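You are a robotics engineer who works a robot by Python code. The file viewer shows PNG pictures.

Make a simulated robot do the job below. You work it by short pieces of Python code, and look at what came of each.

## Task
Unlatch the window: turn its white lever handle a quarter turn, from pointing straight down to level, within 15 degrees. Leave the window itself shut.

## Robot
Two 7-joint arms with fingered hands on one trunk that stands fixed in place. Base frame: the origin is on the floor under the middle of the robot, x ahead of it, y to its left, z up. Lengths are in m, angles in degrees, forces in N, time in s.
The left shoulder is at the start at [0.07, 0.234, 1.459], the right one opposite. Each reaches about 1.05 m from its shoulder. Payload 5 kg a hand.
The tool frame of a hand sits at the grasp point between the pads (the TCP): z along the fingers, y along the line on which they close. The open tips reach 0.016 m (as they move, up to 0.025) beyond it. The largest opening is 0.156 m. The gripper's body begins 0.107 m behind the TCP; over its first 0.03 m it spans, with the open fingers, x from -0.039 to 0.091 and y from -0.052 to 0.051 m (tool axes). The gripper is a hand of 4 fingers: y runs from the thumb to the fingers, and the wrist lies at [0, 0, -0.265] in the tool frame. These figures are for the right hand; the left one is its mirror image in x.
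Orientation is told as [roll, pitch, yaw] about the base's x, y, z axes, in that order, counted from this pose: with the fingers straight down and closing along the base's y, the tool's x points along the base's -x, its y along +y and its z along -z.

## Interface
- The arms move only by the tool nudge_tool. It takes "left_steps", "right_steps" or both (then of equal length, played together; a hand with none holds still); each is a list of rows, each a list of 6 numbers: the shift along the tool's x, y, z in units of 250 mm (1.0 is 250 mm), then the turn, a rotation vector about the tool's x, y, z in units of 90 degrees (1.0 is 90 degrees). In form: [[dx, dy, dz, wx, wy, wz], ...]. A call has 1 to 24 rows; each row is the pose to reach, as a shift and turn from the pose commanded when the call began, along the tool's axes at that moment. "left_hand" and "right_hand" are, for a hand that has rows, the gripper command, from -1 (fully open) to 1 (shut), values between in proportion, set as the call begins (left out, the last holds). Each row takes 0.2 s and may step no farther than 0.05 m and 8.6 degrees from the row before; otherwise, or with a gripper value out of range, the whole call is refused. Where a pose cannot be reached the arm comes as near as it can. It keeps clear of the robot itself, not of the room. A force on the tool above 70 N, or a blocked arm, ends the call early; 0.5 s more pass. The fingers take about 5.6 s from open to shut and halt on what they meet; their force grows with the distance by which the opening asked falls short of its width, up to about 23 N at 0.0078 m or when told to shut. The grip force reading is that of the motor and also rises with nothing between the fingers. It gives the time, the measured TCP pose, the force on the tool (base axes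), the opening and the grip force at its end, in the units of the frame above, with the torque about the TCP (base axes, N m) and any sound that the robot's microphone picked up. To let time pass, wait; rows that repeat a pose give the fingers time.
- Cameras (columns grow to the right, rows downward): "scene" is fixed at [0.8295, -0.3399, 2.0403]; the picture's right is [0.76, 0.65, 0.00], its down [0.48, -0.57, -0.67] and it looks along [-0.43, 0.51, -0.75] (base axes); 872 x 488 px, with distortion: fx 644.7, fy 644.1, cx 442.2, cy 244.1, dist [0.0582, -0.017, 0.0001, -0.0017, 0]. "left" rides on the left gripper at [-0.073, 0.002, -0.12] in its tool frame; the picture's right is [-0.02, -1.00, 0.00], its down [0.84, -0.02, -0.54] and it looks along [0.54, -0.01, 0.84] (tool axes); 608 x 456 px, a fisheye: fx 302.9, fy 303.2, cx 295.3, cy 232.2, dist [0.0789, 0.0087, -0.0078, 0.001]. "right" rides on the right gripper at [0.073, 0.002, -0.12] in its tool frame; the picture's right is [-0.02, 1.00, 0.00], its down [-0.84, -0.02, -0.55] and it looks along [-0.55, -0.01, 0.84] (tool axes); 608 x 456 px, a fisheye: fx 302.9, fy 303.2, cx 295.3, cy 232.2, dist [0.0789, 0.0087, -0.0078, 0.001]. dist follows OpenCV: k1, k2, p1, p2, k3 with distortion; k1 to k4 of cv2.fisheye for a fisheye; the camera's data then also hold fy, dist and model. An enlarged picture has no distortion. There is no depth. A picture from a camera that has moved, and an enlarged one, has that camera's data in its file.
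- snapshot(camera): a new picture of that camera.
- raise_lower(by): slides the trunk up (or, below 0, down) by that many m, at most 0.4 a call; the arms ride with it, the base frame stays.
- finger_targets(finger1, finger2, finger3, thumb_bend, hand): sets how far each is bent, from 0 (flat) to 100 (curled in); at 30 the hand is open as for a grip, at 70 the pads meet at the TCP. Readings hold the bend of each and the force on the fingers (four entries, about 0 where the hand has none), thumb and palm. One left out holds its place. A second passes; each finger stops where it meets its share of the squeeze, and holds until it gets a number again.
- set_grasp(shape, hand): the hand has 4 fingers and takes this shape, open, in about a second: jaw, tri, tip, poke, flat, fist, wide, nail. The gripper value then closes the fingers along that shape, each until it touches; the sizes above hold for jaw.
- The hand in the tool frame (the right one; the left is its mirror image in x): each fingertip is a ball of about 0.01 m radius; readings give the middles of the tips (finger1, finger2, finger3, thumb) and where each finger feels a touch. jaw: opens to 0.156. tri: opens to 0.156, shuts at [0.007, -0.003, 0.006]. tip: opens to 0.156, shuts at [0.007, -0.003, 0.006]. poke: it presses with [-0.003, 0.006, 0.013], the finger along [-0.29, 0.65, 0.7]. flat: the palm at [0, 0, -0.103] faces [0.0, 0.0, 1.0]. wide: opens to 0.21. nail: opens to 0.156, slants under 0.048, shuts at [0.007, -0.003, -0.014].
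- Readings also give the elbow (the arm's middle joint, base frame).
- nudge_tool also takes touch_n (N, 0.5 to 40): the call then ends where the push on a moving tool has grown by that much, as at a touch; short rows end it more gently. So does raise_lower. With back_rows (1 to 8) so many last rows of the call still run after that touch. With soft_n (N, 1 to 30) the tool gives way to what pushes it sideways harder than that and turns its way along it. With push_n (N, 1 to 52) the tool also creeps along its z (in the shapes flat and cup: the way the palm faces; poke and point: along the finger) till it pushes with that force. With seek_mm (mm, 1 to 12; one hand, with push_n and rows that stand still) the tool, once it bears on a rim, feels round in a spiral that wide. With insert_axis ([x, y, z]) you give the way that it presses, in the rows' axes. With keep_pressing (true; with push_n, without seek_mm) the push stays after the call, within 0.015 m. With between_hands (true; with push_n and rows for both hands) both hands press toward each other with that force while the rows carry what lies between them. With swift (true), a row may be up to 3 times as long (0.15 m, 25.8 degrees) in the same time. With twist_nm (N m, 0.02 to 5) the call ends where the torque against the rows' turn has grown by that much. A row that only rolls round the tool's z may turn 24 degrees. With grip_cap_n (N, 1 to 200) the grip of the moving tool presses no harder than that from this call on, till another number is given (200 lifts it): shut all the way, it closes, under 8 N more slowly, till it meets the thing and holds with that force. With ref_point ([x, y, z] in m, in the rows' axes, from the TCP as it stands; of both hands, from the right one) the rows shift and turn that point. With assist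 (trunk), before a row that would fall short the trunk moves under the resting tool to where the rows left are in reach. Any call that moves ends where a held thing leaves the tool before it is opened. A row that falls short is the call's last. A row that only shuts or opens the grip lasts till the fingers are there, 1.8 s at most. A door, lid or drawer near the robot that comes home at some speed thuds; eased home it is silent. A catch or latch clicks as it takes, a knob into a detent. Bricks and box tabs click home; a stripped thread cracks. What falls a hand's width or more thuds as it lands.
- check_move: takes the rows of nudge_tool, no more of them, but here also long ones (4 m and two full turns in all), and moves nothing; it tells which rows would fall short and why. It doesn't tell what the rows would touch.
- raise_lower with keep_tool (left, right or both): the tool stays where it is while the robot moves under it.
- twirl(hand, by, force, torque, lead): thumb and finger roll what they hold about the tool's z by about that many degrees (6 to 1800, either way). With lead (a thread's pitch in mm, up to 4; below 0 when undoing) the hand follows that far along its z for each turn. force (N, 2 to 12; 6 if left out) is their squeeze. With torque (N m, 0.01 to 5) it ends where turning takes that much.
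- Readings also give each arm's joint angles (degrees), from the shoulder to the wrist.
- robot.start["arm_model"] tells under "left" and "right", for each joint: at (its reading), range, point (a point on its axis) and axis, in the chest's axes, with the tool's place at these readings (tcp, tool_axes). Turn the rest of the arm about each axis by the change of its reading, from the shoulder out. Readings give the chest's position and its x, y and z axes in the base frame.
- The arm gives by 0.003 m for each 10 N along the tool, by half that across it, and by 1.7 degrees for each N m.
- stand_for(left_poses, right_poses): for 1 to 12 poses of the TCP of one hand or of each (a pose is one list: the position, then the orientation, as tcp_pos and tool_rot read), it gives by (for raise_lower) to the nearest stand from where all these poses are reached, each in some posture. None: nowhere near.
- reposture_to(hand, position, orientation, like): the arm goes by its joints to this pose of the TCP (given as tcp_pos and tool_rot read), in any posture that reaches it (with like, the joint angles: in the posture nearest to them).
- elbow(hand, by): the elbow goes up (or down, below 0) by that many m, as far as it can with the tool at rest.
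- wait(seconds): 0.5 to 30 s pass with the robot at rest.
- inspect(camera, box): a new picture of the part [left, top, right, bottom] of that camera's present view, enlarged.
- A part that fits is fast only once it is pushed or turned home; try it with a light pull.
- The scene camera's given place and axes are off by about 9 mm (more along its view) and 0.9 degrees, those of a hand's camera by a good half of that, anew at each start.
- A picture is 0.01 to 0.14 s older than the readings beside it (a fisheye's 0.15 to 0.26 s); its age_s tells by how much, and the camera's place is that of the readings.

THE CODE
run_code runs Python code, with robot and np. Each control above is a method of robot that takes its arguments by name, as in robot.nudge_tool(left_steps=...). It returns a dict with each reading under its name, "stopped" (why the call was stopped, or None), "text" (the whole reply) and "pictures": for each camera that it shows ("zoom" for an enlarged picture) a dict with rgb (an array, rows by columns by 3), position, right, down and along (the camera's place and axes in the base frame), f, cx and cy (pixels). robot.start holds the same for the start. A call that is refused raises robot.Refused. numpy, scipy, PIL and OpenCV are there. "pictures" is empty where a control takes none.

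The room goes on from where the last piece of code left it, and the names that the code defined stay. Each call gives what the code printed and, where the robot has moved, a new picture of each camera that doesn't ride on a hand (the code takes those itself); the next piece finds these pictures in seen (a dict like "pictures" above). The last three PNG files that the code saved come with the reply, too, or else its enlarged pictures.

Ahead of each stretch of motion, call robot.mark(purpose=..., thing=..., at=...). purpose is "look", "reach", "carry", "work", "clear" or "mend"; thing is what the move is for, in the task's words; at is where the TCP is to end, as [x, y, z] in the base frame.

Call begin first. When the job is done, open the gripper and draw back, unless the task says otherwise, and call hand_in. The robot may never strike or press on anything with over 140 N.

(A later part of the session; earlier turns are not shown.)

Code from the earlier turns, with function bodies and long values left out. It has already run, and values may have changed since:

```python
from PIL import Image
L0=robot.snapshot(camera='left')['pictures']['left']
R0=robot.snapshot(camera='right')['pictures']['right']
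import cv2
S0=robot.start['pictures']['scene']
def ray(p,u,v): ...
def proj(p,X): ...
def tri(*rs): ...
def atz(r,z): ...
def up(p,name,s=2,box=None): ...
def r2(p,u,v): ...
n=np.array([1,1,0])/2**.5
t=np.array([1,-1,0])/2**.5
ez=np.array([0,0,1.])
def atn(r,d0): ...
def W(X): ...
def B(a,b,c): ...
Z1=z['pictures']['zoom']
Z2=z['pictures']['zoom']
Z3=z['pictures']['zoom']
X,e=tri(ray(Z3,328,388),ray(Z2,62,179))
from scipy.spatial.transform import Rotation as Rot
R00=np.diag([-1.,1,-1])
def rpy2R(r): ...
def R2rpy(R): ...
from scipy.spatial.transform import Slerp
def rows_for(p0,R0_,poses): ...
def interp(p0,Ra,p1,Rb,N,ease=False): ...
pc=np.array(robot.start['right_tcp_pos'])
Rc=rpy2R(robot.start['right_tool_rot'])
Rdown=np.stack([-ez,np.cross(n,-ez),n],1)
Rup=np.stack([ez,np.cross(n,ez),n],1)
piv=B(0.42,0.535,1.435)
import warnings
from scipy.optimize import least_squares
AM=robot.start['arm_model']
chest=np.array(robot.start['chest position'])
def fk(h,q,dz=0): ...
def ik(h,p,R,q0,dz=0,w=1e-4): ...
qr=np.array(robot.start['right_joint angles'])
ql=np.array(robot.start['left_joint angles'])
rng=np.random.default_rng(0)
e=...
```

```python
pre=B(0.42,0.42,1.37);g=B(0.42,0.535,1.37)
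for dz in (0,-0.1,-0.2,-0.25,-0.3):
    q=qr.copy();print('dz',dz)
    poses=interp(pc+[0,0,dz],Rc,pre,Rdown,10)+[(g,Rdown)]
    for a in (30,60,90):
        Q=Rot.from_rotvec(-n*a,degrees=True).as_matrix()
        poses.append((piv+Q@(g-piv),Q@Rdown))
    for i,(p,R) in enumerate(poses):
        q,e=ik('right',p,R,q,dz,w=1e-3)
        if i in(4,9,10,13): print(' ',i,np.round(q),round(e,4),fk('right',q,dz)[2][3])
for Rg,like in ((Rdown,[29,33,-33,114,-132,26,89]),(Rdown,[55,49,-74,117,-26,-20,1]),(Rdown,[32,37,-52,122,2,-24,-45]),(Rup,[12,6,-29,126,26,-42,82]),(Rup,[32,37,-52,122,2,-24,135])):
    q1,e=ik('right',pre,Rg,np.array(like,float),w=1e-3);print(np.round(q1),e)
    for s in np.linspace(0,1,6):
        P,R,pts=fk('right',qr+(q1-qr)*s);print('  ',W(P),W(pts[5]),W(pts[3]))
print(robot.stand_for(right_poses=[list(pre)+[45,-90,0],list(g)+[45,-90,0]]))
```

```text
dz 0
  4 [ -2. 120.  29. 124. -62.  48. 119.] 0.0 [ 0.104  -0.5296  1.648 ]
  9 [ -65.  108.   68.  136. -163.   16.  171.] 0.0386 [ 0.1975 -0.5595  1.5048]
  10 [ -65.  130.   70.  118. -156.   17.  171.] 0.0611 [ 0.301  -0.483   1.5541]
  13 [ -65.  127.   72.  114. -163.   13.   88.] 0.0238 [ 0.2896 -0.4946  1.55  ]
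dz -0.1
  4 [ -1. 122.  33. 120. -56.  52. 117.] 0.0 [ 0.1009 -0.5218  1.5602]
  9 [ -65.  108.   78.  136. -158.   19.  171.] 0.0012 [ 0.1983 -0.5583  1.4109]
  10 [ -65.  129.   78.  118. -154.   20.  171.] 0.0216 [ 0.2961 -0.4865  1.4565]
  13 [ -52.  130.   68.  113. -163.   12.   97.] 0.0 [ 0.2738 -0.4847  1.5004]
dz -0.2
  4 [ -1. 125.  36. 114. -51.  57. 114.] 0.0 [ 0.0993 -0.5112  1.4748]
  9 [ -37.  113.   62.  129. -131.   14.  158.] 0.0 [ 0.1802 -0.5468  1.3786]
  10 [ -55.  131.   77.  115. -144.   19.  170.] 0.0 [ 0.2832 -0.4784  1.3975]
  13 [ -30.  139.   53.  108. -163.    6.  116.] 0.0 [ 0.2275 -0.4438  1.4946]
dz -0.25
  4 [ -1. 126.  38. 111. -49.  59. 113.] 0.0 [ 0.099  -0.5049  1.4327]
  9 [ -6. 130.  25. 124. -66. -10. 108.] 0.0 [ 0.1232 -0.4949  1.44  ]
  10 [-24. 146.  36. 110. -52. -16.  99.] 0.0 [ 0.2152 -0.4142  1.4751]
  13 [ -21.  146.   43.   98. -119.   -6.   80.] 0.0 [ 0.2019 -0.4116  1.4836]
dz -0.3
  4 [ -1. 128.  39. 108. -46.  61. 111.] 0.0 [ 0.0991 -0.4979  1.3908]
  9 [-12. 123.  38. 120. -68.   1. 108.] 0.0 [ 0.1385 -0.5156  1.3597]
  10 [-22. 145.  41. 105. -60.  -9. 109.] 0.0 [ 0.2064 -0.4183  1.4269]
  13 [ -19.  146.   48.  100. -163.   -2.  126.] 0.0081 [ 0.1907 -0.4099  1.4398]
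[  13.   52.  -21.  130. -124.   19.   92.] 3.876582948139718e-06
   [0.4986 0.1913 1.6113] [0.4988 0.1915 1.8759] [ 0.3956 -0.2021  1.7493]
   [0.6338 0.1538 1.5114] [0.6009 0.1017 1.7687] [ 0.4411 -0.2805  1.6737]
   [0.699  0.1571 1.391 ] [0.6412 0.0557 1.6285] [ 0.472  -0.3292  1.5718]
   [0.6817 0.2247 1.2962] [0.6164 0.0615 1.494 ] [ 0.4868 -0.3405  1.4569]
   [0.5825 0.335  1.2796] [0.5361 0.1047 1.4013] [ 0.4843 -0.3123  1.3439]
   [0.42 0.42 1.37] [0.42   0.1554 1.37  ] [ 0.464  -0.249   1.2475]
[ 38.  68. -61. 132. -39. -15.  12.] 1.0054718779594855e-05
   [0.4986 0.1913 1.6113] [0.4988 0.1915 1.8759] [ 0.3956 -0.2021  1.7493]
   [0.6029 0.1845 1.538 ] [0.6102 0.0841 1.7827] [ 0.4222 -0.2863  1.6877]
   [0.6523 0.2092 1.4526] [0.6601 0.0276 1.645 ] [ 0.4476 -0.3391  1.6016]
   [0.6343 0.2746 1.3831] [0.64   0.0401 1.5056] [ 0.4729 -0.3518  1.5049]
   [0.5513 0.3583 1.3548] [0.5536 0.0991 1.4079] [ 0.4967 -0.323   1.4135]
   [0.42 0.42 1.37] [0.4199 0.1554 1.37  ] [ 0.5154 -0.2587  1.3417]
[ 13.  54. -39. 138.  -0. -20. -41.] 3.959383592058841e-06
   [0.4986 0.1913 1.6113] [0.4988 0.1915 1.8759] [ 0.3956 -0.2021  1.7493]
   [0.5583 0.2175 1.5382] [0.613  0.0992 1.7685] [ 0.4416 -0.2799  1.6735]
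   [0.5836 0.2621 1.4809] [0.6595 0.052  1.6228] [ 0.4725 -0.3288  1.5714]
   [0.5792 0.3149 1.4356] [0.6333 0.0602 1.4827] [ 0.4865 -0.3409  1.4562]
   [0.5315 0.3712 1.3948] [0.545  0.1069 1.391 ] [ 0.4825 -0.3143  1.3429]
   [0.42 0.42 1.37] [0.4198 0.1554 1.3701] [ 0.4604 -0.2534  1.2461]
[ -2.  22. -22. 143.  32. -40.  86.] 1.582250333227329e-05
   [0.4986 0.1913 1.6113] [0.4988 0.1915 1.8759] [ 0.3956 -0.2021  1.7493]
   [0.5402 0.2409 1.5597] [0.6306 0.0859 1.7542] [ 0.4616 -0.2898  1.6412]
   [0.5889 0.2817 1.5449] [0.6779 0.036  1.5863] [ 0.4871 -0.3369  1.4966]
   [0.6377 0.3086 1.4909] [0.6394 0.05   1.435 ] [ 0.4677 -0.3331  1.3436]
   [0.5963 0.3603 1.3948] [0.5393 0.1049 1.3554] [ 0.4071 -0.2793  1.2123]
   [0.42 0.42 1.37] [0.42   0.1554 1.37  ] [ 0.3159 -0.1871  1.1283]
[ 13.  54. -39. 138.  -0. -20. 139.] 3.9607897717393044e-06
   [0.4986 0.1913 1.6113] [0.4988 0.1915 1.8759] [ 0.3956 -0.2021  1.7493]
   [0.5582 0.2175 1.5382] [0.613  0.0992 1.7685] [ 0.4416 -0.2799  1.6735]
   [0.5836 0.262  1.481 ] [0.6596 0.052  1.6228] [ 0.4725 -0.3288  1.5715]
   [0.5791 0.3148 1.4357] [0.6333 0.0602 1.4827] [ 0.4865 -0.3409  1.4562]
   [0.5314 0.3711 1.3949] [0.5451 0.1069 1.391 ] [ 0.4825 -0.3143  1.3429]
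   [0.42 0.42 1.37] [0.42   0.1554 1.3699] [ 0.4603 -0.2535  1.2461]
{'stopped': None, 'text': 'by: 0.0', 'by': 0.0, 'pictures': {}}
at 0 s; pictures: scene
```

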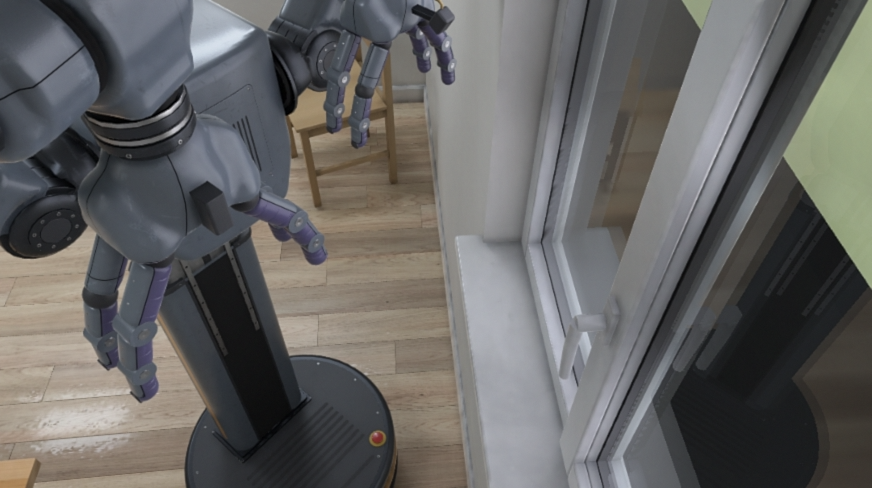

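```python
for a,b in (((935,88),(395,35)),((1013,226),(305,178)),((1190,226),(157,128))):
    X,e=tri(r2(L0,*a),r2(R0,*b));print(W(X),e)
for like in ([13,54,-39,138,0,-20,-41],[6,40,-31,140,20,-28,-70]):
  q1,e=ik('right',B(0.42,0.43,1.37),Rdown,np.array(like,float),w=1e-3);print(np.round(q1),e)
  for s in np.linspace(0,1,6):
    P,R,pts=fk('right',qr+(q1-qr)*s);print('  ',W(P),W(pts[5]),W(pts[3]),np.degrees(Rot.from_matrix(R.T@Rdown).magnitude()))
  for sg in (-1,1):
    q=q1.copy()
    for p,R in interp(pre,Rdown,g,Rdown,3): q,e=ik('right',p,R,q,w=1e-3)
    print(np.round(q))
    for a in range(15,91,15):
        Q=Rot.from_rotvec(sg*n*a,degrees=True).as_matrix()
        q,e=ik('right',piv+Q@(g-piv),Q@Rdown,q,w=1e-3)
    print(sg,np.round(q),e)
```

```text
[0.5558 0.0013 0.8304] [0.12458937533565226, 0.12458937533565234]
[ 0.694  -0.1376  0.7885] [0.11266213951963212, 0.11266213951963211]
[ 0.9175 -0.3938  0.7738] [0.008657928485543268, 0.008657928485543372]
[ 15.  52. -40. 137.   0. -20. -41.] 4.2726476850589346e-07
   [0.4986 0.1913 1.6113] [0.4988 0.1915 1.8759] [ 0.3956 -0.2021  1.7493] 98.45777162510008
   [0.5615 0.2164 1.5415] [0.6155 0.095  1.7703] [ 0.4413 -0.282   1.6722] 70.10198153881413
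   [0.5909 0.2607 1.4861] [0.6641 0.0469 1.6237] [ 0.4723 -0.3309  1.5679] 41.81714339307586
   [0.5892 0.315  1.44  ] [0.6387 0.0585 1.482 ] [ 0.4868 -0.3403  1.4507] 18.89758784920806
   [0.5397 0.3757 1.3965] [0.5491 0.1114 1.3898] [ 0.4837 -0.3088  1.3368] 6.9217571645529405
   [0.42 0.43 1.37] [0.4198 0.1654 1.3701] [ 0.4626 -0.2418  1.2415] 3.189229181140321e-05
[ 32.  37. -51. 122.   3. -25. -46.]
-1 [ 67.  54. -77. 114. -14. -14. -91.] 1.9758435675786764e-06
[ 32.  37. -51. 122.   3. -25. -46.]
1 [ 15.   1. -36. 130.  13. -51.   2.] 1.0324167741801316e-06
[  6.  39. -31. 140.  19. -28. -70.] 1.5387099371868476e-07
   [0.4986 0.1913 1.6113] [0.4988 0.1915 1.8759] [ 0.3956 -0.2021  1.7493] 98.45777162510008
   [0.546  0.2303 1.5506] [0.6214 0.093  1.7638] [ 0.4513 -0.2845  1.659 ] 65.7190248254755
   [0.5792 0.2766 1.5183] [0.67   0.0453 1.609 ] [ 0.4818 -0.3324  1.5376] 34.28614729311973
   [0.6017 0.3194 1.4765] [0.6401 0.0579 1.4634] [ 0.4839 -0.3371  1.4038] 13.778802137706233
   [0.5641 0.3734 1.4093] [0.5465 0.1116 1.3755] [ 0.4575 -0.2977  1.2785] 10.597605656046547
   [0.42 0.43 1.37] [0.4198 0.1654 1.3701] [ 0.4052 -0.2216  1.1812] 2.6060335374814045e-05
[ 21.  25. -40. 124.  17. -31. -72.]
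-1 [  54.   50.  -63.  118.    6.  -18. -118.] 1.4536213860069808e-06
[ 21.  25. -40. 124.  17. -31. -72.]
1 [  7. -17. -31. 130.  13. -58. -18.] 1.2344774283765835e-06
at 0 s; pictures: none, as the robot has not moved
```

```python
pre=B(0.42,0.43,1.37)
robot.mark(purpose='reach',thing='white lever handle of the window',at=[float(v) for v in B(0.42,0.535,1.37)])
r=robot.reposture_to(hand='right',position=[float(v) for v in pre],orientation=[0,-90,45],like=[12,47,-37,138,6,-23,-51])
print(r['text'])
R1=robot.snapshot(camera='right')['pictures']['right'];up(R1,'r.png')
print({k:v for k,v in R1.items() if k!='rgb'})
```

```text
clock: 5.5
left_tcp_pos: [0.335, 0.1597, 1.5355]
left_tool_rot: [0.0, 0.1, 0.1]
left_wrist_force: [-1.1, -0.5, -0.4]
left_torque: [-0.05, 0.01, 0.01]
left_gripper_width: 0.1558
left_grip_force: 0.0
left_shape: jaw
left_bend: [30.0, 30.0, 30.0, 30.0]
left_finger forces: [0.0, 0.0, 0.0, 0.0, 0.0, 0.0]
left_fingertips: [[-0.022, 0.0881, 0.0061], [0.0218, 0.0881, 0.0057], [0.0225, -0.0884, 0.0062], [-0.0214, -0.0878, 0.0062]]
left_joint angles: [5.2, 131.5, 36.3, 117.2, -33.7, 98.9, -45.5]
left_elbow: [0.0748, 0.4846, 1.7084]
right_tcp_pos: [0.6017, 0.006, 1.37]
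right_tool_rot: [65.7, -89.7, -20.6]
right_wrist_force: [-0.3, 0.4, -0.3]
right_torque: [0.0, 0.0, -0.03]
right_gripper_width: 0.156
right_grip_force: 0.1
right_shape: jaw
right_bend: [30.0, 30.0, 30.0, 30.0]
right_finger forces: [0.1, 0.0, 0.1, 0.0, 0.0, 0.0]
right_fingertips: [[0.0226, 0.0875, 0.006], [-0.0223, 0.0869, 0.0061], [-0.0226, -0.0873, 0.0068], [0.0214, -0.0869, 0.0056]]
right_joint angles: [54.8, 68.7, -76.8, 129.3, -46.3, -17.0, 25.5]
right_elbow: [0.1999, -0.5495, 1.3747]
trunk travel left (down, up): [-0.845, 0.095]
chest position: [0.0003, -0.0001, 1.4591]
chest axes: [[1.0, 0.0, 0.0], [0.0, 1.0, 0.0001], [0.0, -0.0001, 1.0]]
{'position': array([ 0.5136, -0.0755,  1.2954]), 'right': array([-0.7088,  0.7048,  0.0281]), 'down': array([-0.3661, -0.4017,  0.8394]), 'along': array([0.603 , 0.5847, 0.5428]), 'f': 302.9, 'cx': 295.3, 'cy': 232.2, 'fy': 303.2, 'dist': array([ 0.0789,  0.0087, -0.0078,  0.001 ]), 'model': 'fisheye', 'age_s': 0.212}
at 5 s; pictures: scene, r.png
```

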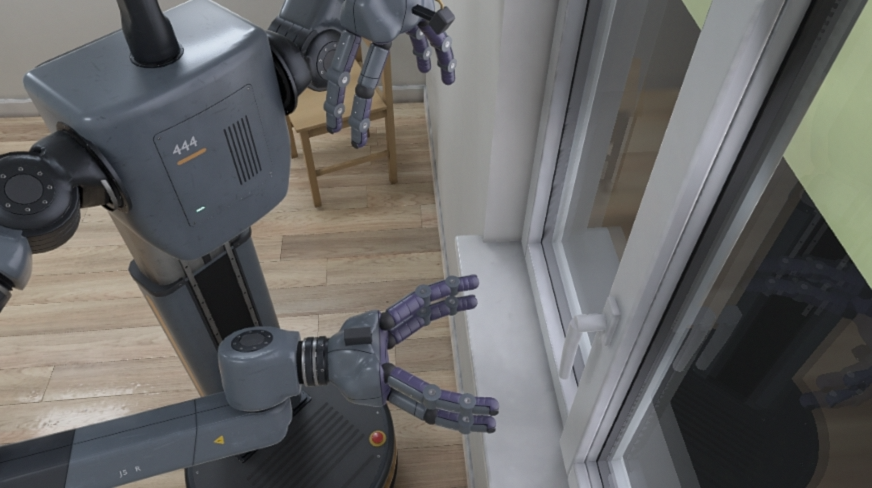

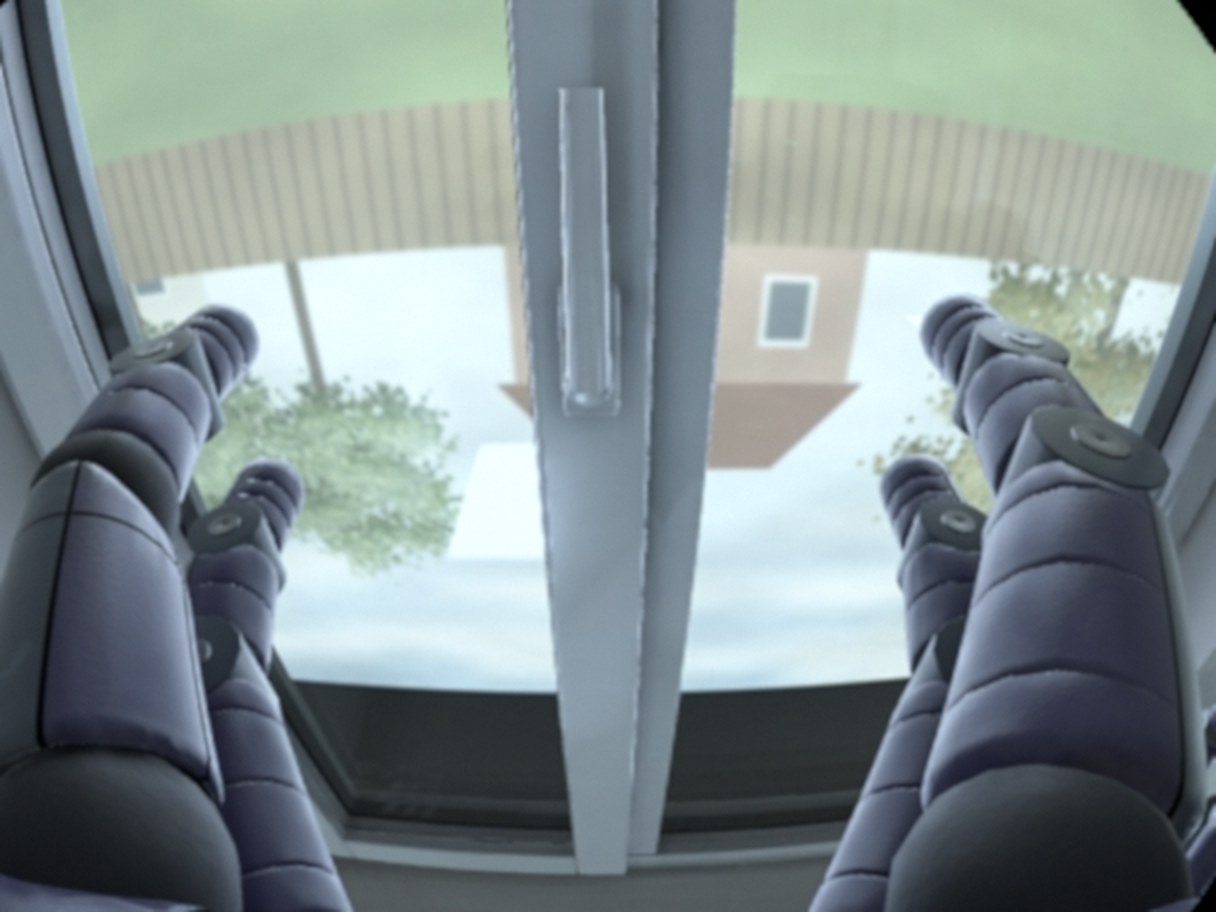

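```python
st=r
Z4=robot.inspect(camera='right',box=[200,30,390,220])['pictures']['zoom'];Image.fromarray(Z4['rgb']).resize((1216,1216),Image.LANCZOS).save('z4.png')
print(Z4['rgb'].shape,{k:v for k,v in Z4.items() if k!='rgb'})
Z5=robot.inspect(camera='scene',box=[400,260,680,445])['pictures']['zoom']
p1=np.array(st['right_tcp_pos']);Rm=rpy2R(st['right_tool_rot'])
tips=np.array([p1+Rm@np.array(f) for f in st['right_fingertips']])
print(proj(Z5,tips)); print(proj(R1,tips)*2+.5)
im=Z5['rgb'].copy()
for (u,v),T in zip(proj(Z5,tips),tips): cv2.circle(im,(int(u),int(v)),int(0.01*Z5['f']/((T-Z5['position'])@Z5['along'])),(255,0,0),1)
Image.fromarray(im).resize((im.shape[1]*2,im.shape[0]*2),Image.LANCZOS).save('z5.png')
im=np.array(Image.fromarray(R1['rgb']).resize((1216,912),Image.LANCZOS))
for (u,v),T in zip(proj(R1,tips)*2+.5,tips): cv2.circle(im,(int(u),int(v)),int(0.0215*R1['f']/np.linalg.norm(T-R1['position'])),(255,0,0),1)
Image.fromarray(im).save('r.png')
```

```text
(608, 608, 3) {'position': array([ 0.5136, -0.0755,  1.2954]), 'right': array([-0.7088,  0.7048,  0.0281]), 'down': array([-0.3661, -0.4017,  0.8394]), 'along': array([0.603 , 0.5847, 0.5428]), 'f': 827.8, 'cx': 304.8, 'cy': 641.1, 'age_s': 0.212}
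[[274.0692 137.7379]
 [278.6101  83.8107]
 [333.2744 420.9583]
 [323.1541 467.4515]]
[[938.6364 355.7842]
 [894.837  505.3589]
 [276.2386 516.3428]
 [226.4882 377.5585]]
at 5 s; pictures: z4.png, z5.png, r.png
```

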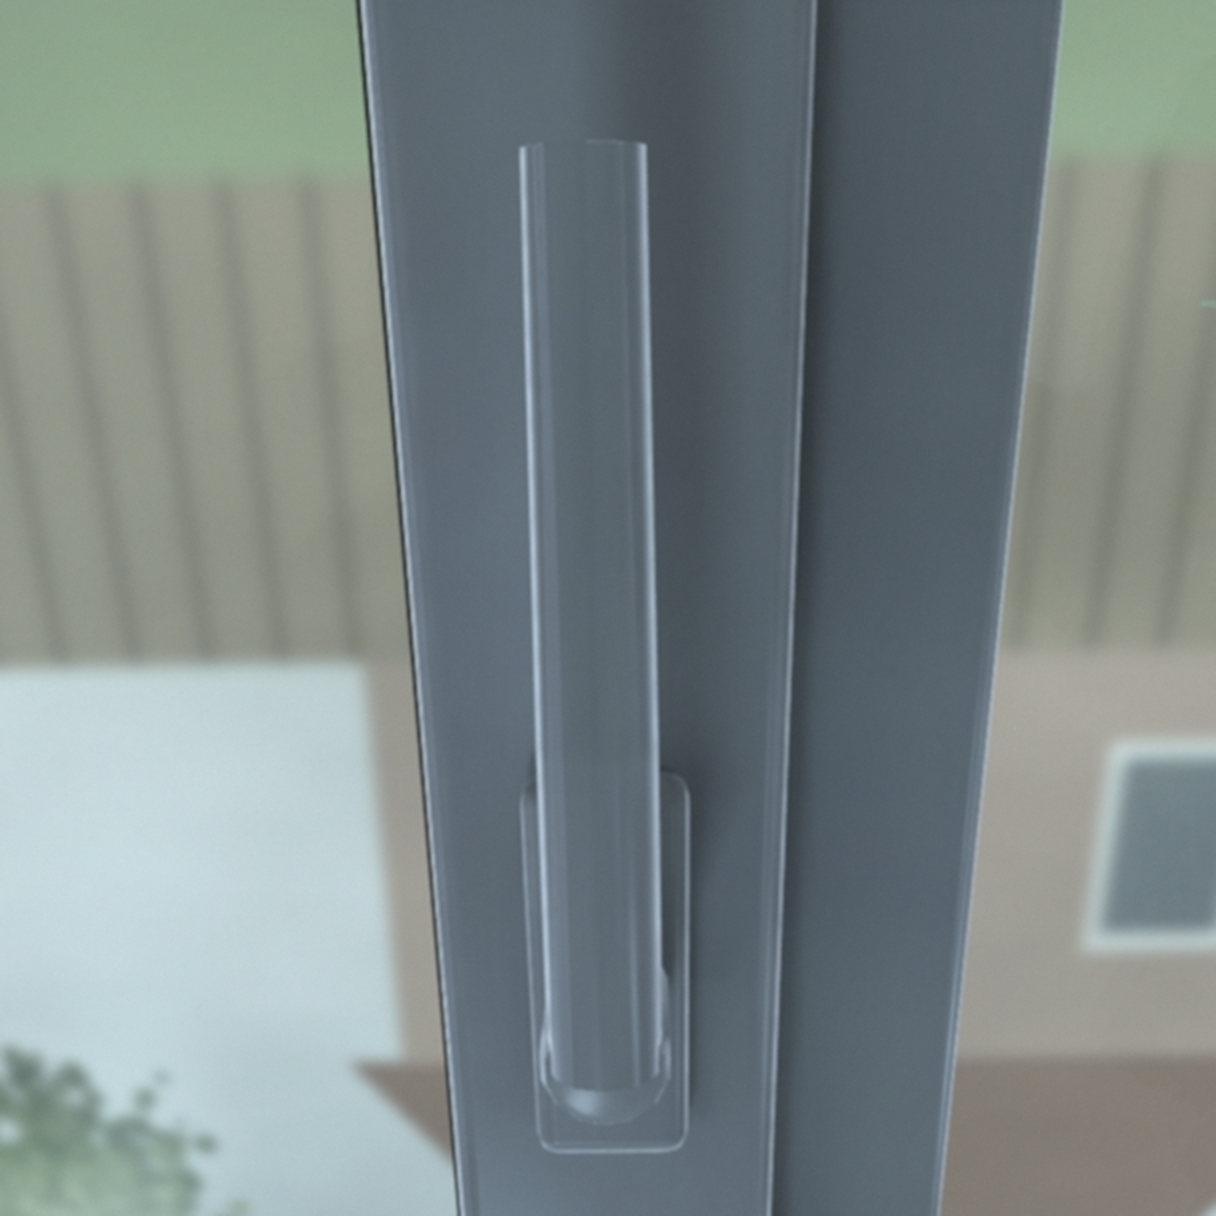

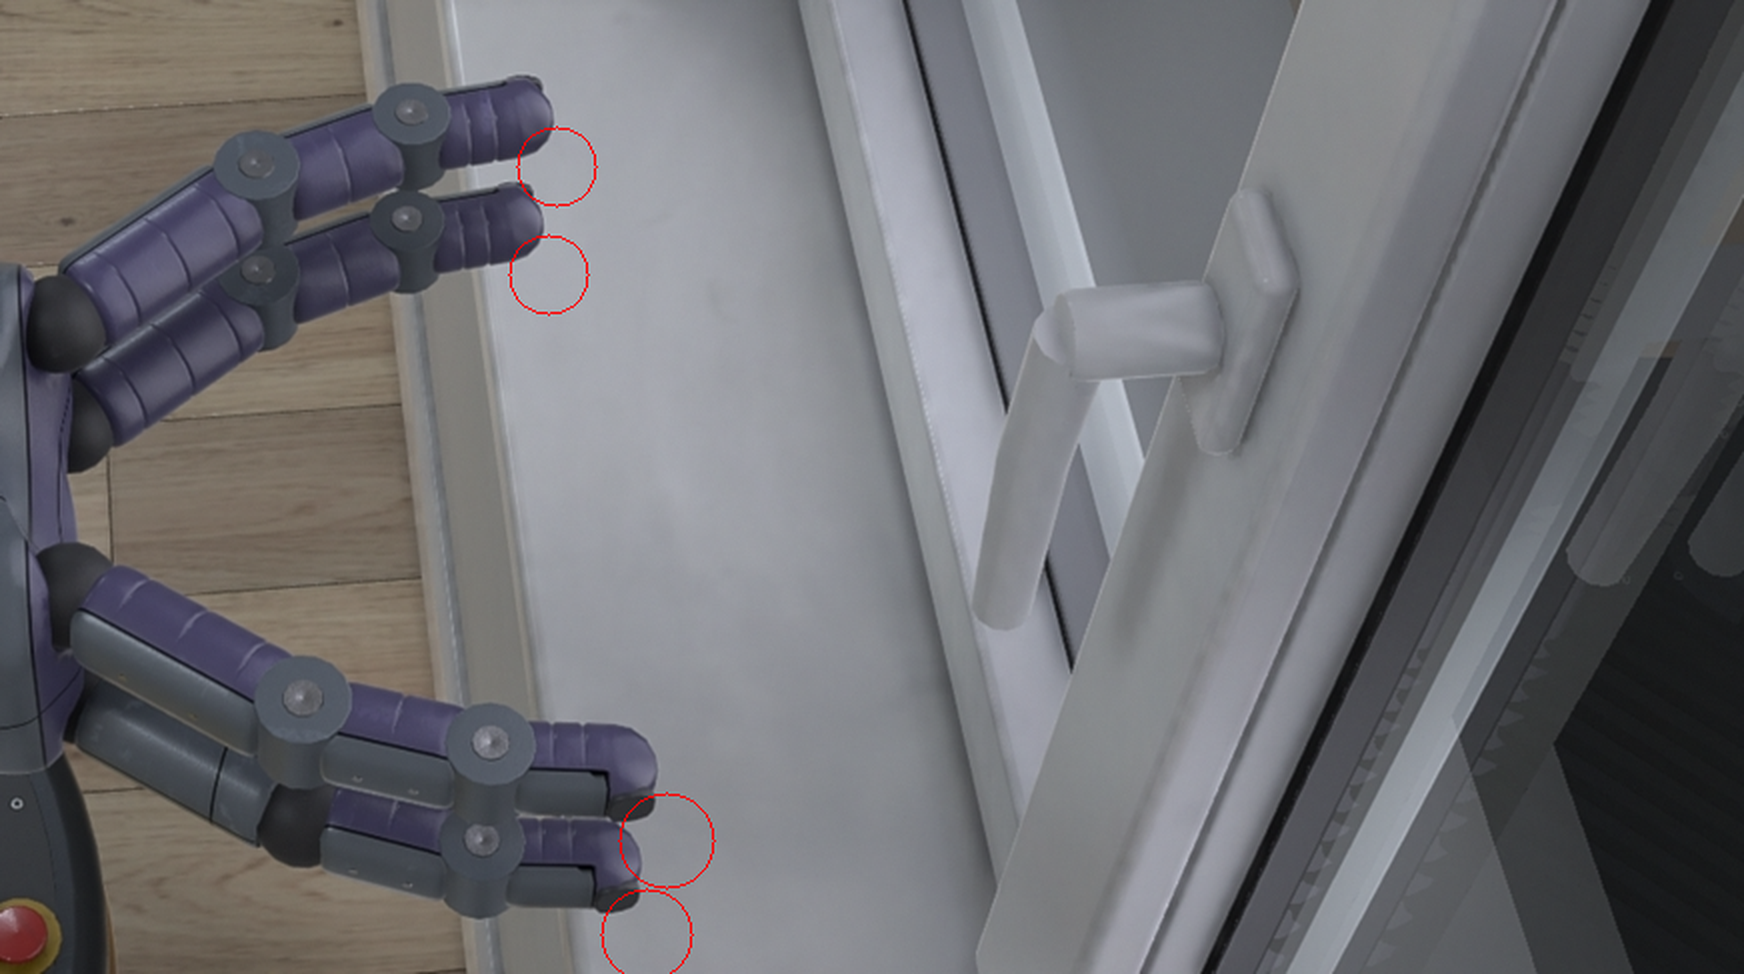

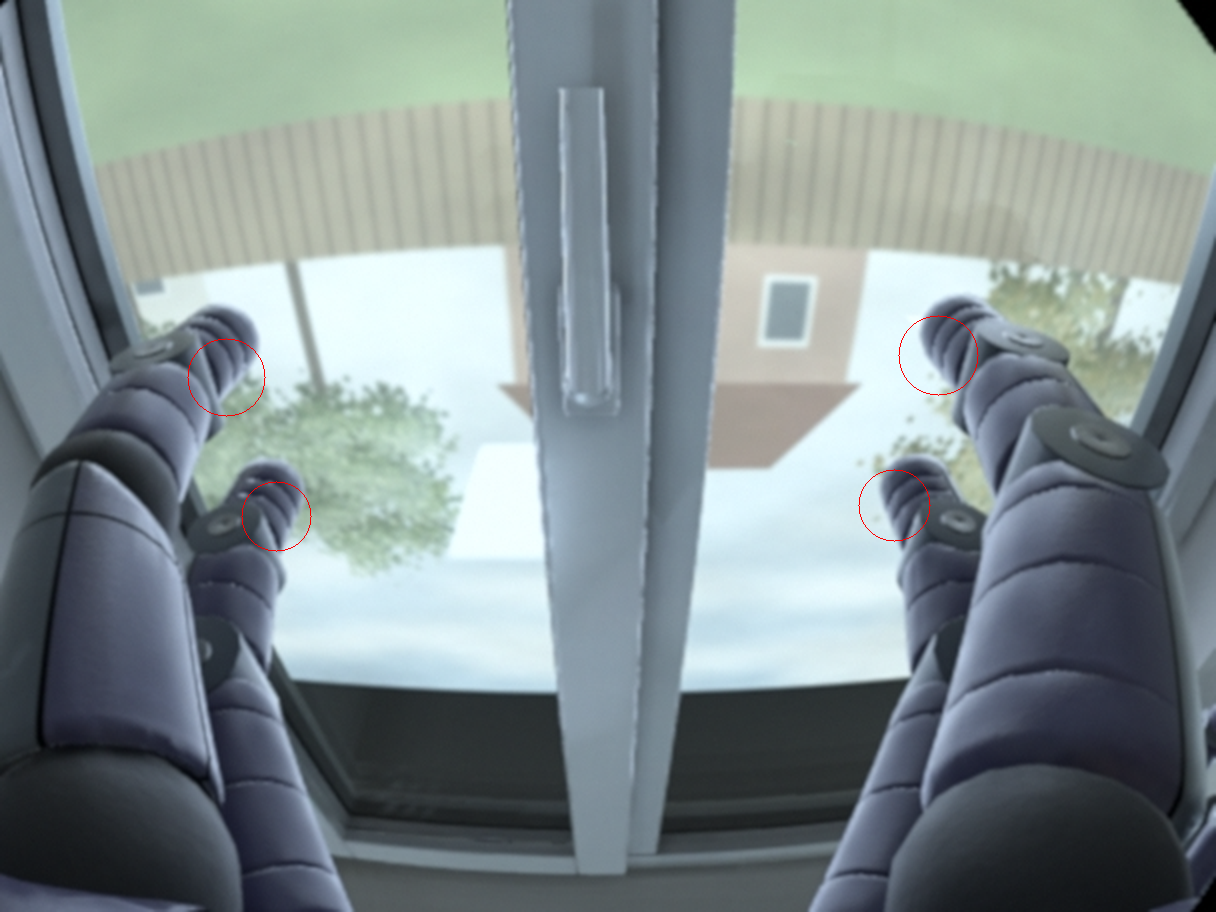

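```python
def adj(p,x):
    A=np.stack([p['right'],p['down'],p['along']],1)
    A2=A@Rot.from_rotvec(x[3:]).as_matrix()
    q=dict(p);q['position']=p['position']+A@x[:3];q['right'],q['down'],q['along']=A2.T
    return q
tips0=np.array([pc+Rc@np.array(f) for f in robot.start['right_fingertips']])
pl=np.array(robot.start['left_tcp_pos']);Rl=rpy2R(robot.start['left_tool_rot'])
tipsl=np.array([pl+Rl@np.array(f) for f in robot.start['left_fingertips']])
print(proj(S0,tips0)*2,proj(S0,tipsl)*2,proj(L0,tipsl)*2)
h=lambda a:(np.array(a,float)-.5)/2
known=[(0,Z5,tips,h([(505,222),(514,118),(612,770),(597,863)]),1.5),
(1,R1,tips,h([(957,331),(914,487),(271,492),(221,341)]),1.2),
(0,S0,tips0[:3],h([(563,460),(630,505),(292,775)]),1.5),
(0,S0,tipsl,h([(897,155),(848,132),(668,252),(718,281)]),1.5),
(2,L0,tipsl,h([(240,347),(275,485),(872,503),(915,368)]),1.5)]
free={'sill':[(0,S0,h((912,473)),1.5),(2,L0,h((368,247)),1.5),(1,R0,h((1095,22)),1.5)],
'gasL':[(0,S0,h((1085,485)),1.5),(2,L0,h((277,98)),1.5),(1,R0,h((1137,170)),1.5)],
'gasS':[(0,S0,h((1193,922)),1.5),(1,R0,h((868,412)),1.5)],
'estop':[(0,S0,h((755,876)),1),(2,L0,h((588,202)),1),(1,R0,h((773,0)),1.5)],
'tip':[(0,Z1,(228,436),3),(1,Z2,(136,224),4),(1,Z4,h((583,148)),1.5)],
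'neckend':[(0,Z1,(298,153),4),(1,Z4,h((605,1066)),2)],
'plate':[(0,Z1,(447,146),4),(1,Z4,h((609,975)),4)]}
names=list(free)
X0=np.concatenate([tri(*[ray(p,*uv) for _,p,uv,_ in free[k]])[0] for k in names])
vert=[(1,Z4,h((360,0)),h((456,1212))),(1,Z4,h((1063,0)),h((941,1212))),(0,S0,h((1193,922)),h((1640,0)))]
def res(x):
    c=x[:18].reshape(3,6);out=[]
    for i,(a,b) in enumerate(((0.007,0.6),(0.004,0.35),(0.004,0.35))): out+=list(c[i,:3]/a)+list(np.degrees(c[i,3:])/b)
    for i,p,X,uv,s in known: out+=list(((proj(adj(p,c[i]),X)-uv)/s).ravel())
    for j,k in enumerate(names):
        for i,p,uv,s in free[k]: out+=list((proj(adj(p,c[i]),x[18+3*j:21+3*j])[0]-uv)/s)
    for i,p,a,b in vert[:2]:
        q=adj(p,c[i]);m=np.cross(ray(q,*a)[1],ray(q,*b)[1]);out.append(m[2]/np.linalg.norm(m)/0.003)
    return np.array(out)
s=least_squares(res,np.r_[np.zeros(18),X0],x_scale=0.01,loss='soft_l1')
C=s.x[:18].reshape(3,6);print(C[:,:3],np.degrees(C[:,3:]));print(np.round(s.fun,1))
for j,k in enumerate(names): print(k,W(X0[3*j:3*j+3]),W(s.x[18+3*j:21+3*j]))
print(W(p1))
```

```text
[[571.1724 476.7228]
 [638.0726 526.4509]
 [282.5527 806.2492]
 [215.8094 736.6085]] [[910.5912 163.3268]
 [861.9252 139.1457]
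 [677.6584 261.2195]
 [728.4622 290.0099]] [[232.3116 348.0366]
 [272.6024 495.4879]
 [901.0187 508.4934]
 [946.7168 365.9605]]
[[ 0.0044  0.0024 -0.0209]
 [-0.0009  0.0061  0.0062]
 [ 0.0043 -0.0005 -0.0095]] [[-0.53    0.344  -0.1195]
 [-0.0392 -0.374  -0.7865]
 [-0.8137 -0.0041 -0.4293]]
[ 0.6  0.3 -3.  -0.9  0.6 -0.2 -0.2  1.5  1.6 -0.1 -1.1 -2.2  1.1 -0.1
 -2.4 -2.3 -0.  -1.2  0.2  1.5 -0.1  0.9  0.7  0.3 -0.5 -0.2  1.4 -0.3
 -0.5  0.4  0.2 -0.4  0.6  1.   0.6 -0.  -0.1  1.  -1.2 -0.4  0.   0.1
  0.5 -0.3  0.2 -0.5  0.1 -0.7 -0.3 -0.   0.4  0.2  0.3 -0.1 -0.  -0.2
 -0.   0.   0.   0.3 -0.1  0.3 -0.6 -0.  -0.7 -0.2 -0.5  0.2 -0.1  0.1
  0.2  0.   0.1  0.1  0.1  0.7  0.2  0.7  0.1 -2.5 -0.5 -1.  -0.4 -0.1
 -0.1 -0.3 -0.2 -0.1 -0.  -0.2 -0.3 -0.2 -0.8  0.5]
sill [-0.0903  0.4588  1.0332] [-0.1161  0.4693  0.98  ]
gasL [-0.0162  0.6191  1.0838] [-0.0379  0.6423  1.0323]
gasS [0.4494 0.605  1.1188] [0.4577 0.6258 1.0859]
estop [0.0306 0.2493 0.3708] [0.0154 0.2437 0.2737]
tip [0.4149 0.5477 1.2977] [0.4234 0.5519 1.2974]
neckend [0.4131 0.5415 1.4103] [0.4233 0.5495 1.417 ]
plate [0.4126 0.5745 1.4087] [0.4233 0.5832 1.4154]
[0.4212 0.4297 1.37  ]
at 5 s; pictures: none, as the robot has not moved
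```

```python
piv=B(0.4225,0.547,1.415);g=B(0.4225,0.547,1.345)
for sgn in (-1,1):
    poses=interp(pre,Rdown,g,Rdown,4)
    for a in range(10,91,10):
        Q=Rot.from_rotvec(n*sgn*a,degrees=True).as_matrix()
        poses.append((piv+Q@(g-piv),Q@Rdown))
    print(robot.check_move(right_steps=rows_for(pre,Rdown,poses))['text'])
```

```text
every row is in reach
right fingertips at the last pose, as now bent (base frame): [[0.755, 0.027, 1.328], [0.724, 0.058, 1.328], [0.724, 0.058, 1.502], [0.755, 0.027, 1.502]]
every row is in reach
right fingertips at the last pose, as now bent (base frame): [[0.625, 0.157, 1.502], [0.656, 0.126, 1.502], [0.656, 0.126, 1.328], [0.625, 0.157, 1.328]]
at 5 s; pictures: scene
```

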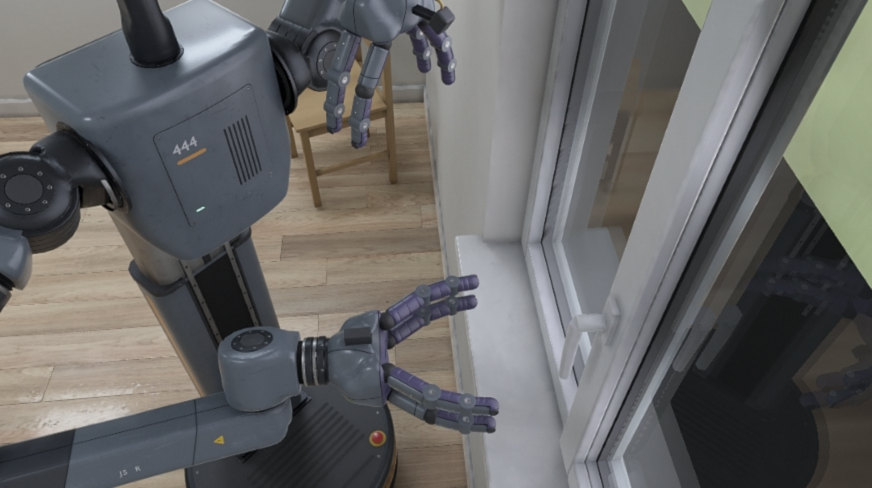

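```python
def show(r):
    print('stopped:',r['stopped'])
    print('\n'.join(l for l in r['text'].split('\n') if not l.startswith('left_') and not l.startswith('chest axes')))
    R=rpy2R(r['right_tool_rot'])
    print('W tcp',W(np.array(r['right_tcp_pos'])),'F',W(np.array(r['right_wrist_force'])),'T',W(np.array(r['right_torque'])),'rot',W(Rot.from_matrix(R@Rdown.T).as_rotvec(degrees=True)))
g=B(0.4215,0.547,1.345)
N=16;ss=np.linspace(0,1,N+1)[1:];ss=ss*ss*(3-2*ss)
poses=[(pre+(g-pre)*k,Rdown) for k in ss]
robot.mark(purpose='reach',thing='white lever handle of the window',at=[float(v) for v in g])
r=robot.nudge_tool(right_steps=rows_for(pre,Rdown,poses),right_hand=0.36);show(r);st=r
R2=robot.snapshot(camera='right')['pictures']['right'];up(R2,'r.png')
Z6=robot.inspect(camera='scene',box=[480,280,680,410])['pictures']['zoom'];up(Z6,'z6.png')
```

```text
stopped: None
clock: 9.1
right_tcp_pos: [0.6847, 0.0875, 1.3448]
right_tool_rot: [57.0, -89.7, -11.9]
right_wrist_force: [-0.8, 0.3, -0.4]
right_torque: [0.01, -0.02, 0.02]
right_gripper_width: 0.0493
right_grip_force: 0.1
right_shape: jaw
right_bend: [57.0, 57.0, 57.0, 57.0]
right_finger forces: [0.0, 0.0, 0.0, 0.0, 0.0, 0.1]
right_fingertips: [[0.021, 0.0342, 0.0046], [-0.0215, 0.0336, 0.0074], [-0.0225, -0.0341, 0.0076], [0.0227, -0.0337, 0.0063]]
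right_joint angles: [60.2, 48.2, -81.5, 111.8, -39.7, -18.9, 17.4]
right_elbow: [0.2978, -0.4754, 1.3348]
right joints allow a turn about the tool's z of: [260.0, -250.0]
trunk travel left (down, up): [-0.845, 0.095]
chest position: [0.0002, 0.0, 1.4591]
W tcp [0.4223 0.546  1.3448] F [-0.7778 -0.3536 -0.4   ] T [ 0.0212 -0.0071  0.02  ] rot [-0.1636  0.2515  0.1   ]
at 9 s; pictures: scene, r.png, z6.png
```

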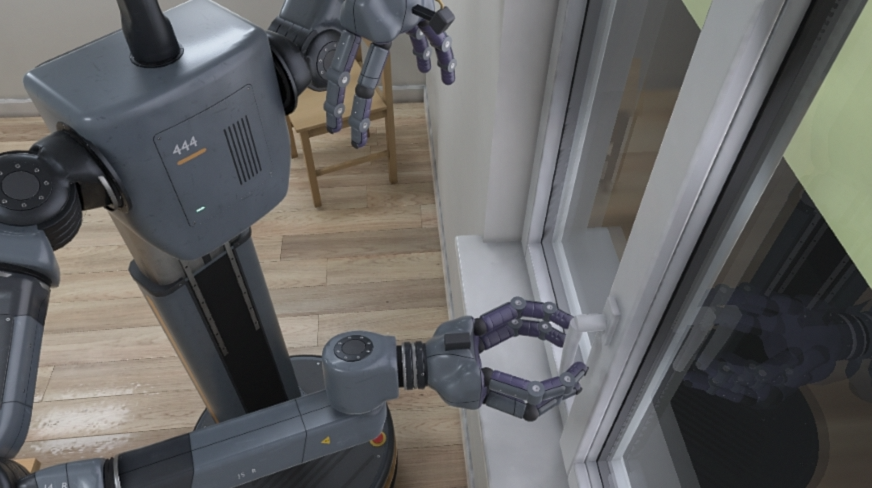

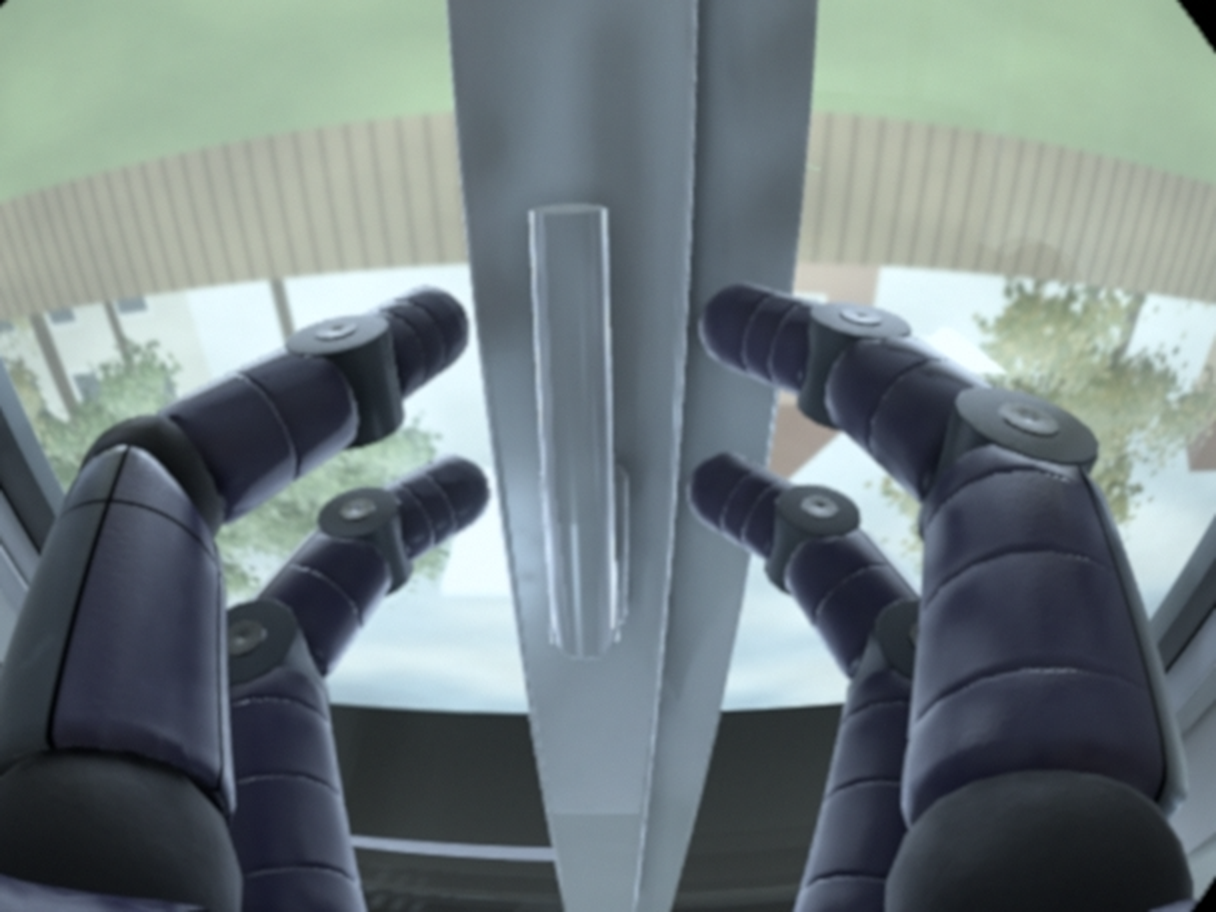

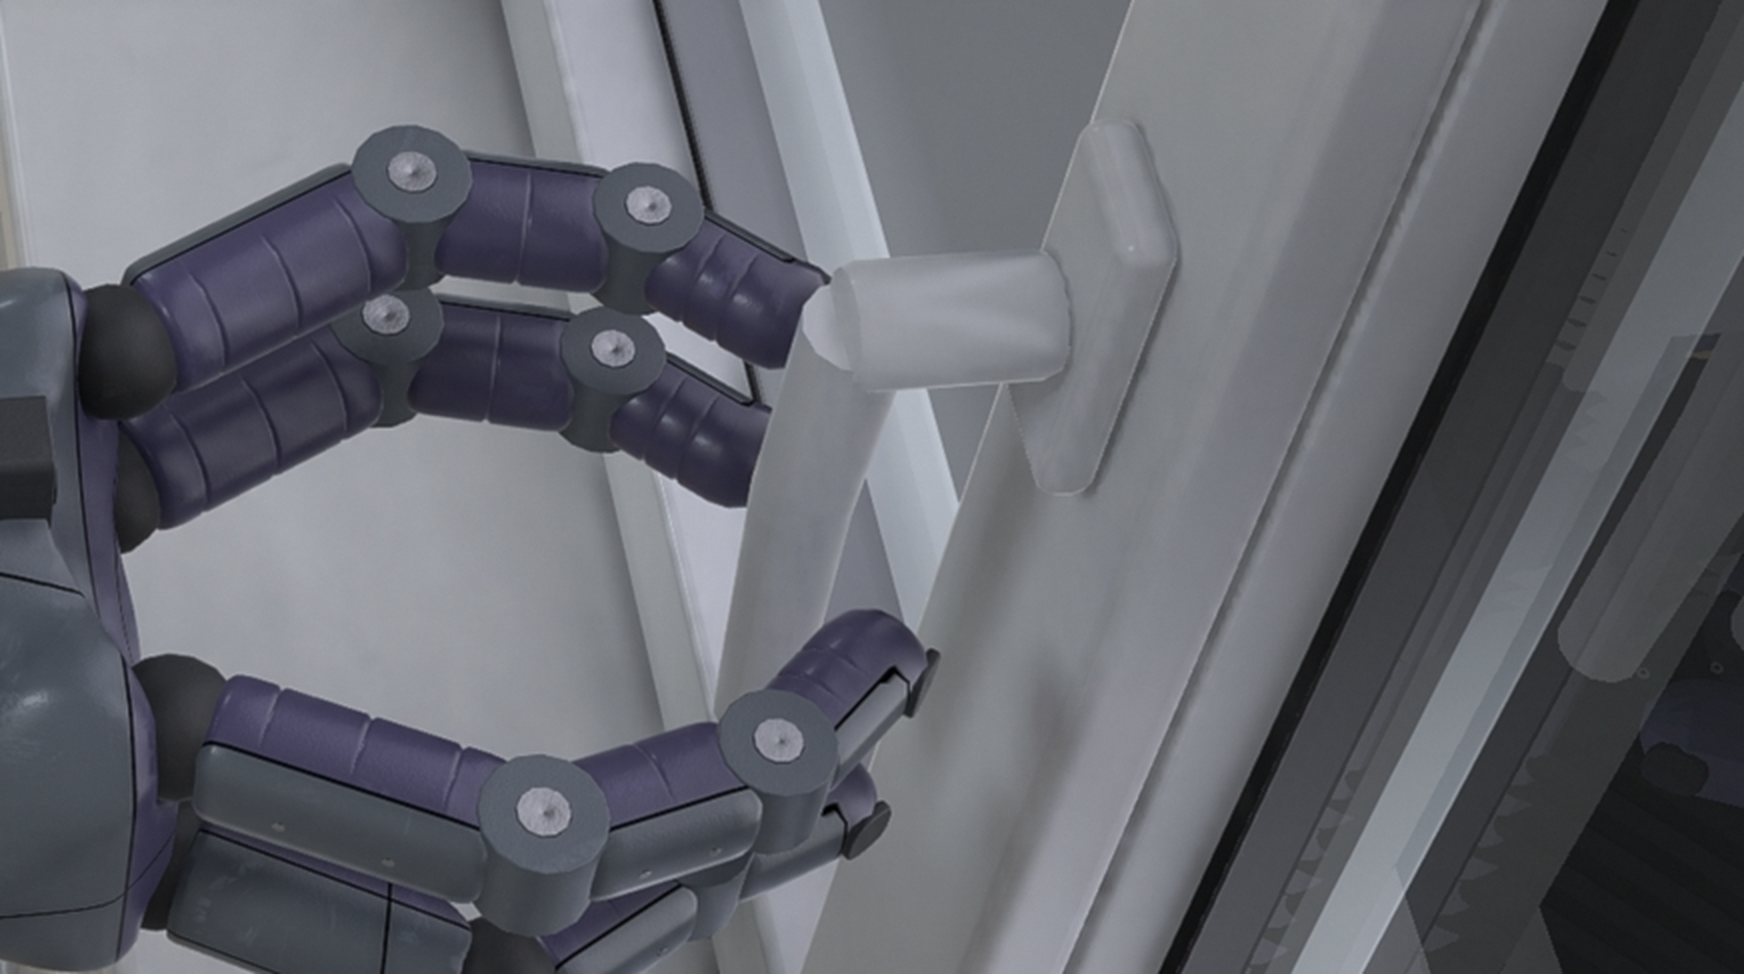

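```python
p2=np.array(st['right_tcp_pos']);Rm2=rpy2R(st['right_tool_rot'])
tips2=np.array([p2+Rm2@np.array(f) for f in st['right_fingertips']])
known+=[(1,R2,tips2,h([(738,322),(724,487),(455,490),(430,325)]),1.0),(0,Z6,tips2[:3],h([(742,455),(785,314),(868,667)]),2)]
free['tip'].append((1,R2,h((568,211)),0.7));free['neckend'].append((1,R2,h((584,640)),1.0))
s=least_squares(res,s.x,x_scale=0.01,loss='soft_l1')
C=s.x[:18].reshape(3,6);print(C[:,:3],np.degrees(C[:,3:]));print(np.round(s.fun,1))
for j,k in enumerate(names): print(k,W(s.x[18+3*j:21+3*j]))
print([W(T) for T in tips2])
tt=W(s.x[18+3*5:21+3*5])[0]
for uv in ((848,326),(808,480),(790,570),(772,660)):
    o,d=ray(adj(Z6,C[0]),*h(uv));print(W(o+d*(tt-o@t)/(d@t)))
```

```text
[[ 0.005   0.0012 -0.0196]
 [ 0.0011  0.004   0.0063]
 [ 0.0029  0.0004 -0.0094]] [[-0.6446  0.2832 -0.1089]
 [-0.537  -0.6945 -0.8882]
 [-0.479   0.3853 -0.2752]]
[ 0.7  0.2 -2.8 -1.1  0.5 -0.2  0.3  1.   1.6 -1.5 -2.  -2.5  0.7  0.1
 -2.4 -1.4  1.1 -0.8  0.7  0.9  0.4  0.4  1.2  0.3  0.  -0.3  0.5  1.2
 -1.8  1.9 -0.9  0.4 -1.1  2.5  0.4 -0.  -0.3  1.  -1.6  0.   0.2 -0.4
  0.7 -0.8  0.2 -0.8  0.1 -1.  -0.3  0.1  0.3  0.6  0.4 -0.3 -0.1 -0.4
  4.5  1.9 -0.3 -2.5  1.  -2.1  0.3 -3.  -3.3 -0.4 -0.7  1.5  1.5 -0.3
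  0.2  0.6  0.2  0.1  0.8 -0.2 -0.5  0.5 -0.5 -0.4  0.3 -0.3 -0.2  0.2
  0.5  0.1  0.4  0.3  0.5  0.8  0.8  0.  -0.4 -1.8 -0.4 -1.2 -6.7  2.7
  0.5 -4.2 -0.6  0.1 -2.6  1.4  1.7 -2.4 -0.1 -0.4 -0.6 -0.3 -1.7  0.6]
sill [-0.1074  0.468   0.9846]
gasL [-0.0314  0.64    1.0353]
gasS [0.4615 0.6226 1.0935]
estop [0.0309 0.2445 0.3005]
tip [0.4249 0.5505 1.2986]
neckend [0.4243 0.5482 1.4177]
plate [0.4233 0.5826 1.4155]
[array([0.388 , 0.5505, 1.3239]), array([0.3888, 0.5534, 1.3664]), array([0.4565, 0.5538, 1.3671]), array([0.4559, 0.5523, 1.3219])]
[0.4243 0.5486 1.4174]
[0.4243 0.5492 1.3724]
[0.4243 0.5506 1.3441]
[0.4243 0.552  1.3142]
at 9 s; pictures: none, as the robot has not moved
```

```python
g2=B(0.4238,0.546,1.345)
robot.mark(purpose='reach',thing='white lever handle of the window',at=[float(v) for v in g2])
poses=interp(g,Rdown,g2,Rdown,4)+[(g2,Rdown)]*4
r=robot.nudge_tool(right_steps=rows_for(g,Rdown,poses),right_hand=1);show(r);st=r
R3=robot.snapshot(camera='right')['pictures']['right'];up(R3,'r.png')
Z7=robot.inspect(camera='scene',box=[480,280,680,410])['pictures']['zoom'];up(Z7,'z6.png',1)
```

```text
stopped: None
clock: 12.4
right_tcp_pos: [0.685, 0.087, 1.3447]
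right_tool_rot: [31.1, -89.8, 14.2]
right_wrist_force: [-1.4, 2.9, 1.4]
right_mean force: [-1.49, 2.82, -0.01]
right_torque: [-0.05, -0.01, -0.01]
right_gripper_width: 0.0139
right_grip_force: 22.6
right_shape: jaw
right_bend: [69.0, 69.0, 67.0, 66.0]
right_finger forces: [21.7, 21.4, 18.9, 0.0, 21.2, 0.0]
right_fingertips: [[0.0224, 0.0124, 0.0058], [-0.0223, 0.0131, 0.0059], [-0.0228, -0.016, 0.005], [0.0214, -0.0166, 0.0059]]
right_touch: [[0.0223, 0.0072, 0.0055], [-0.0225, 0.0068, 0.0052], [-0.0221, -0.0094, 0.0053], [0.0217, -0.0095, 0.0048]]
right_joint angles: [60.1, 48.4, -81.3, 111.7, -39.8, -18.5, 17.5]
right_elbow: [0.298, -0.4749, 1.3348]
right joints allow a turn about the tool's z of: [260.0, -250.0]
trunk travel left (down, up): [-0.845, 0.095]
chest position: [-0.0003, 0.0001, 1.4583]
W tcp [0.4228 0.5459 1.3447] F [-3.0406  1.0607  1.4   ] T [-0.0283 -0.0424 -0.01  ] rot [-0.1715  0.1029  0.3   ]
at 12 s; pictures: scene, r.png, z6.png
```

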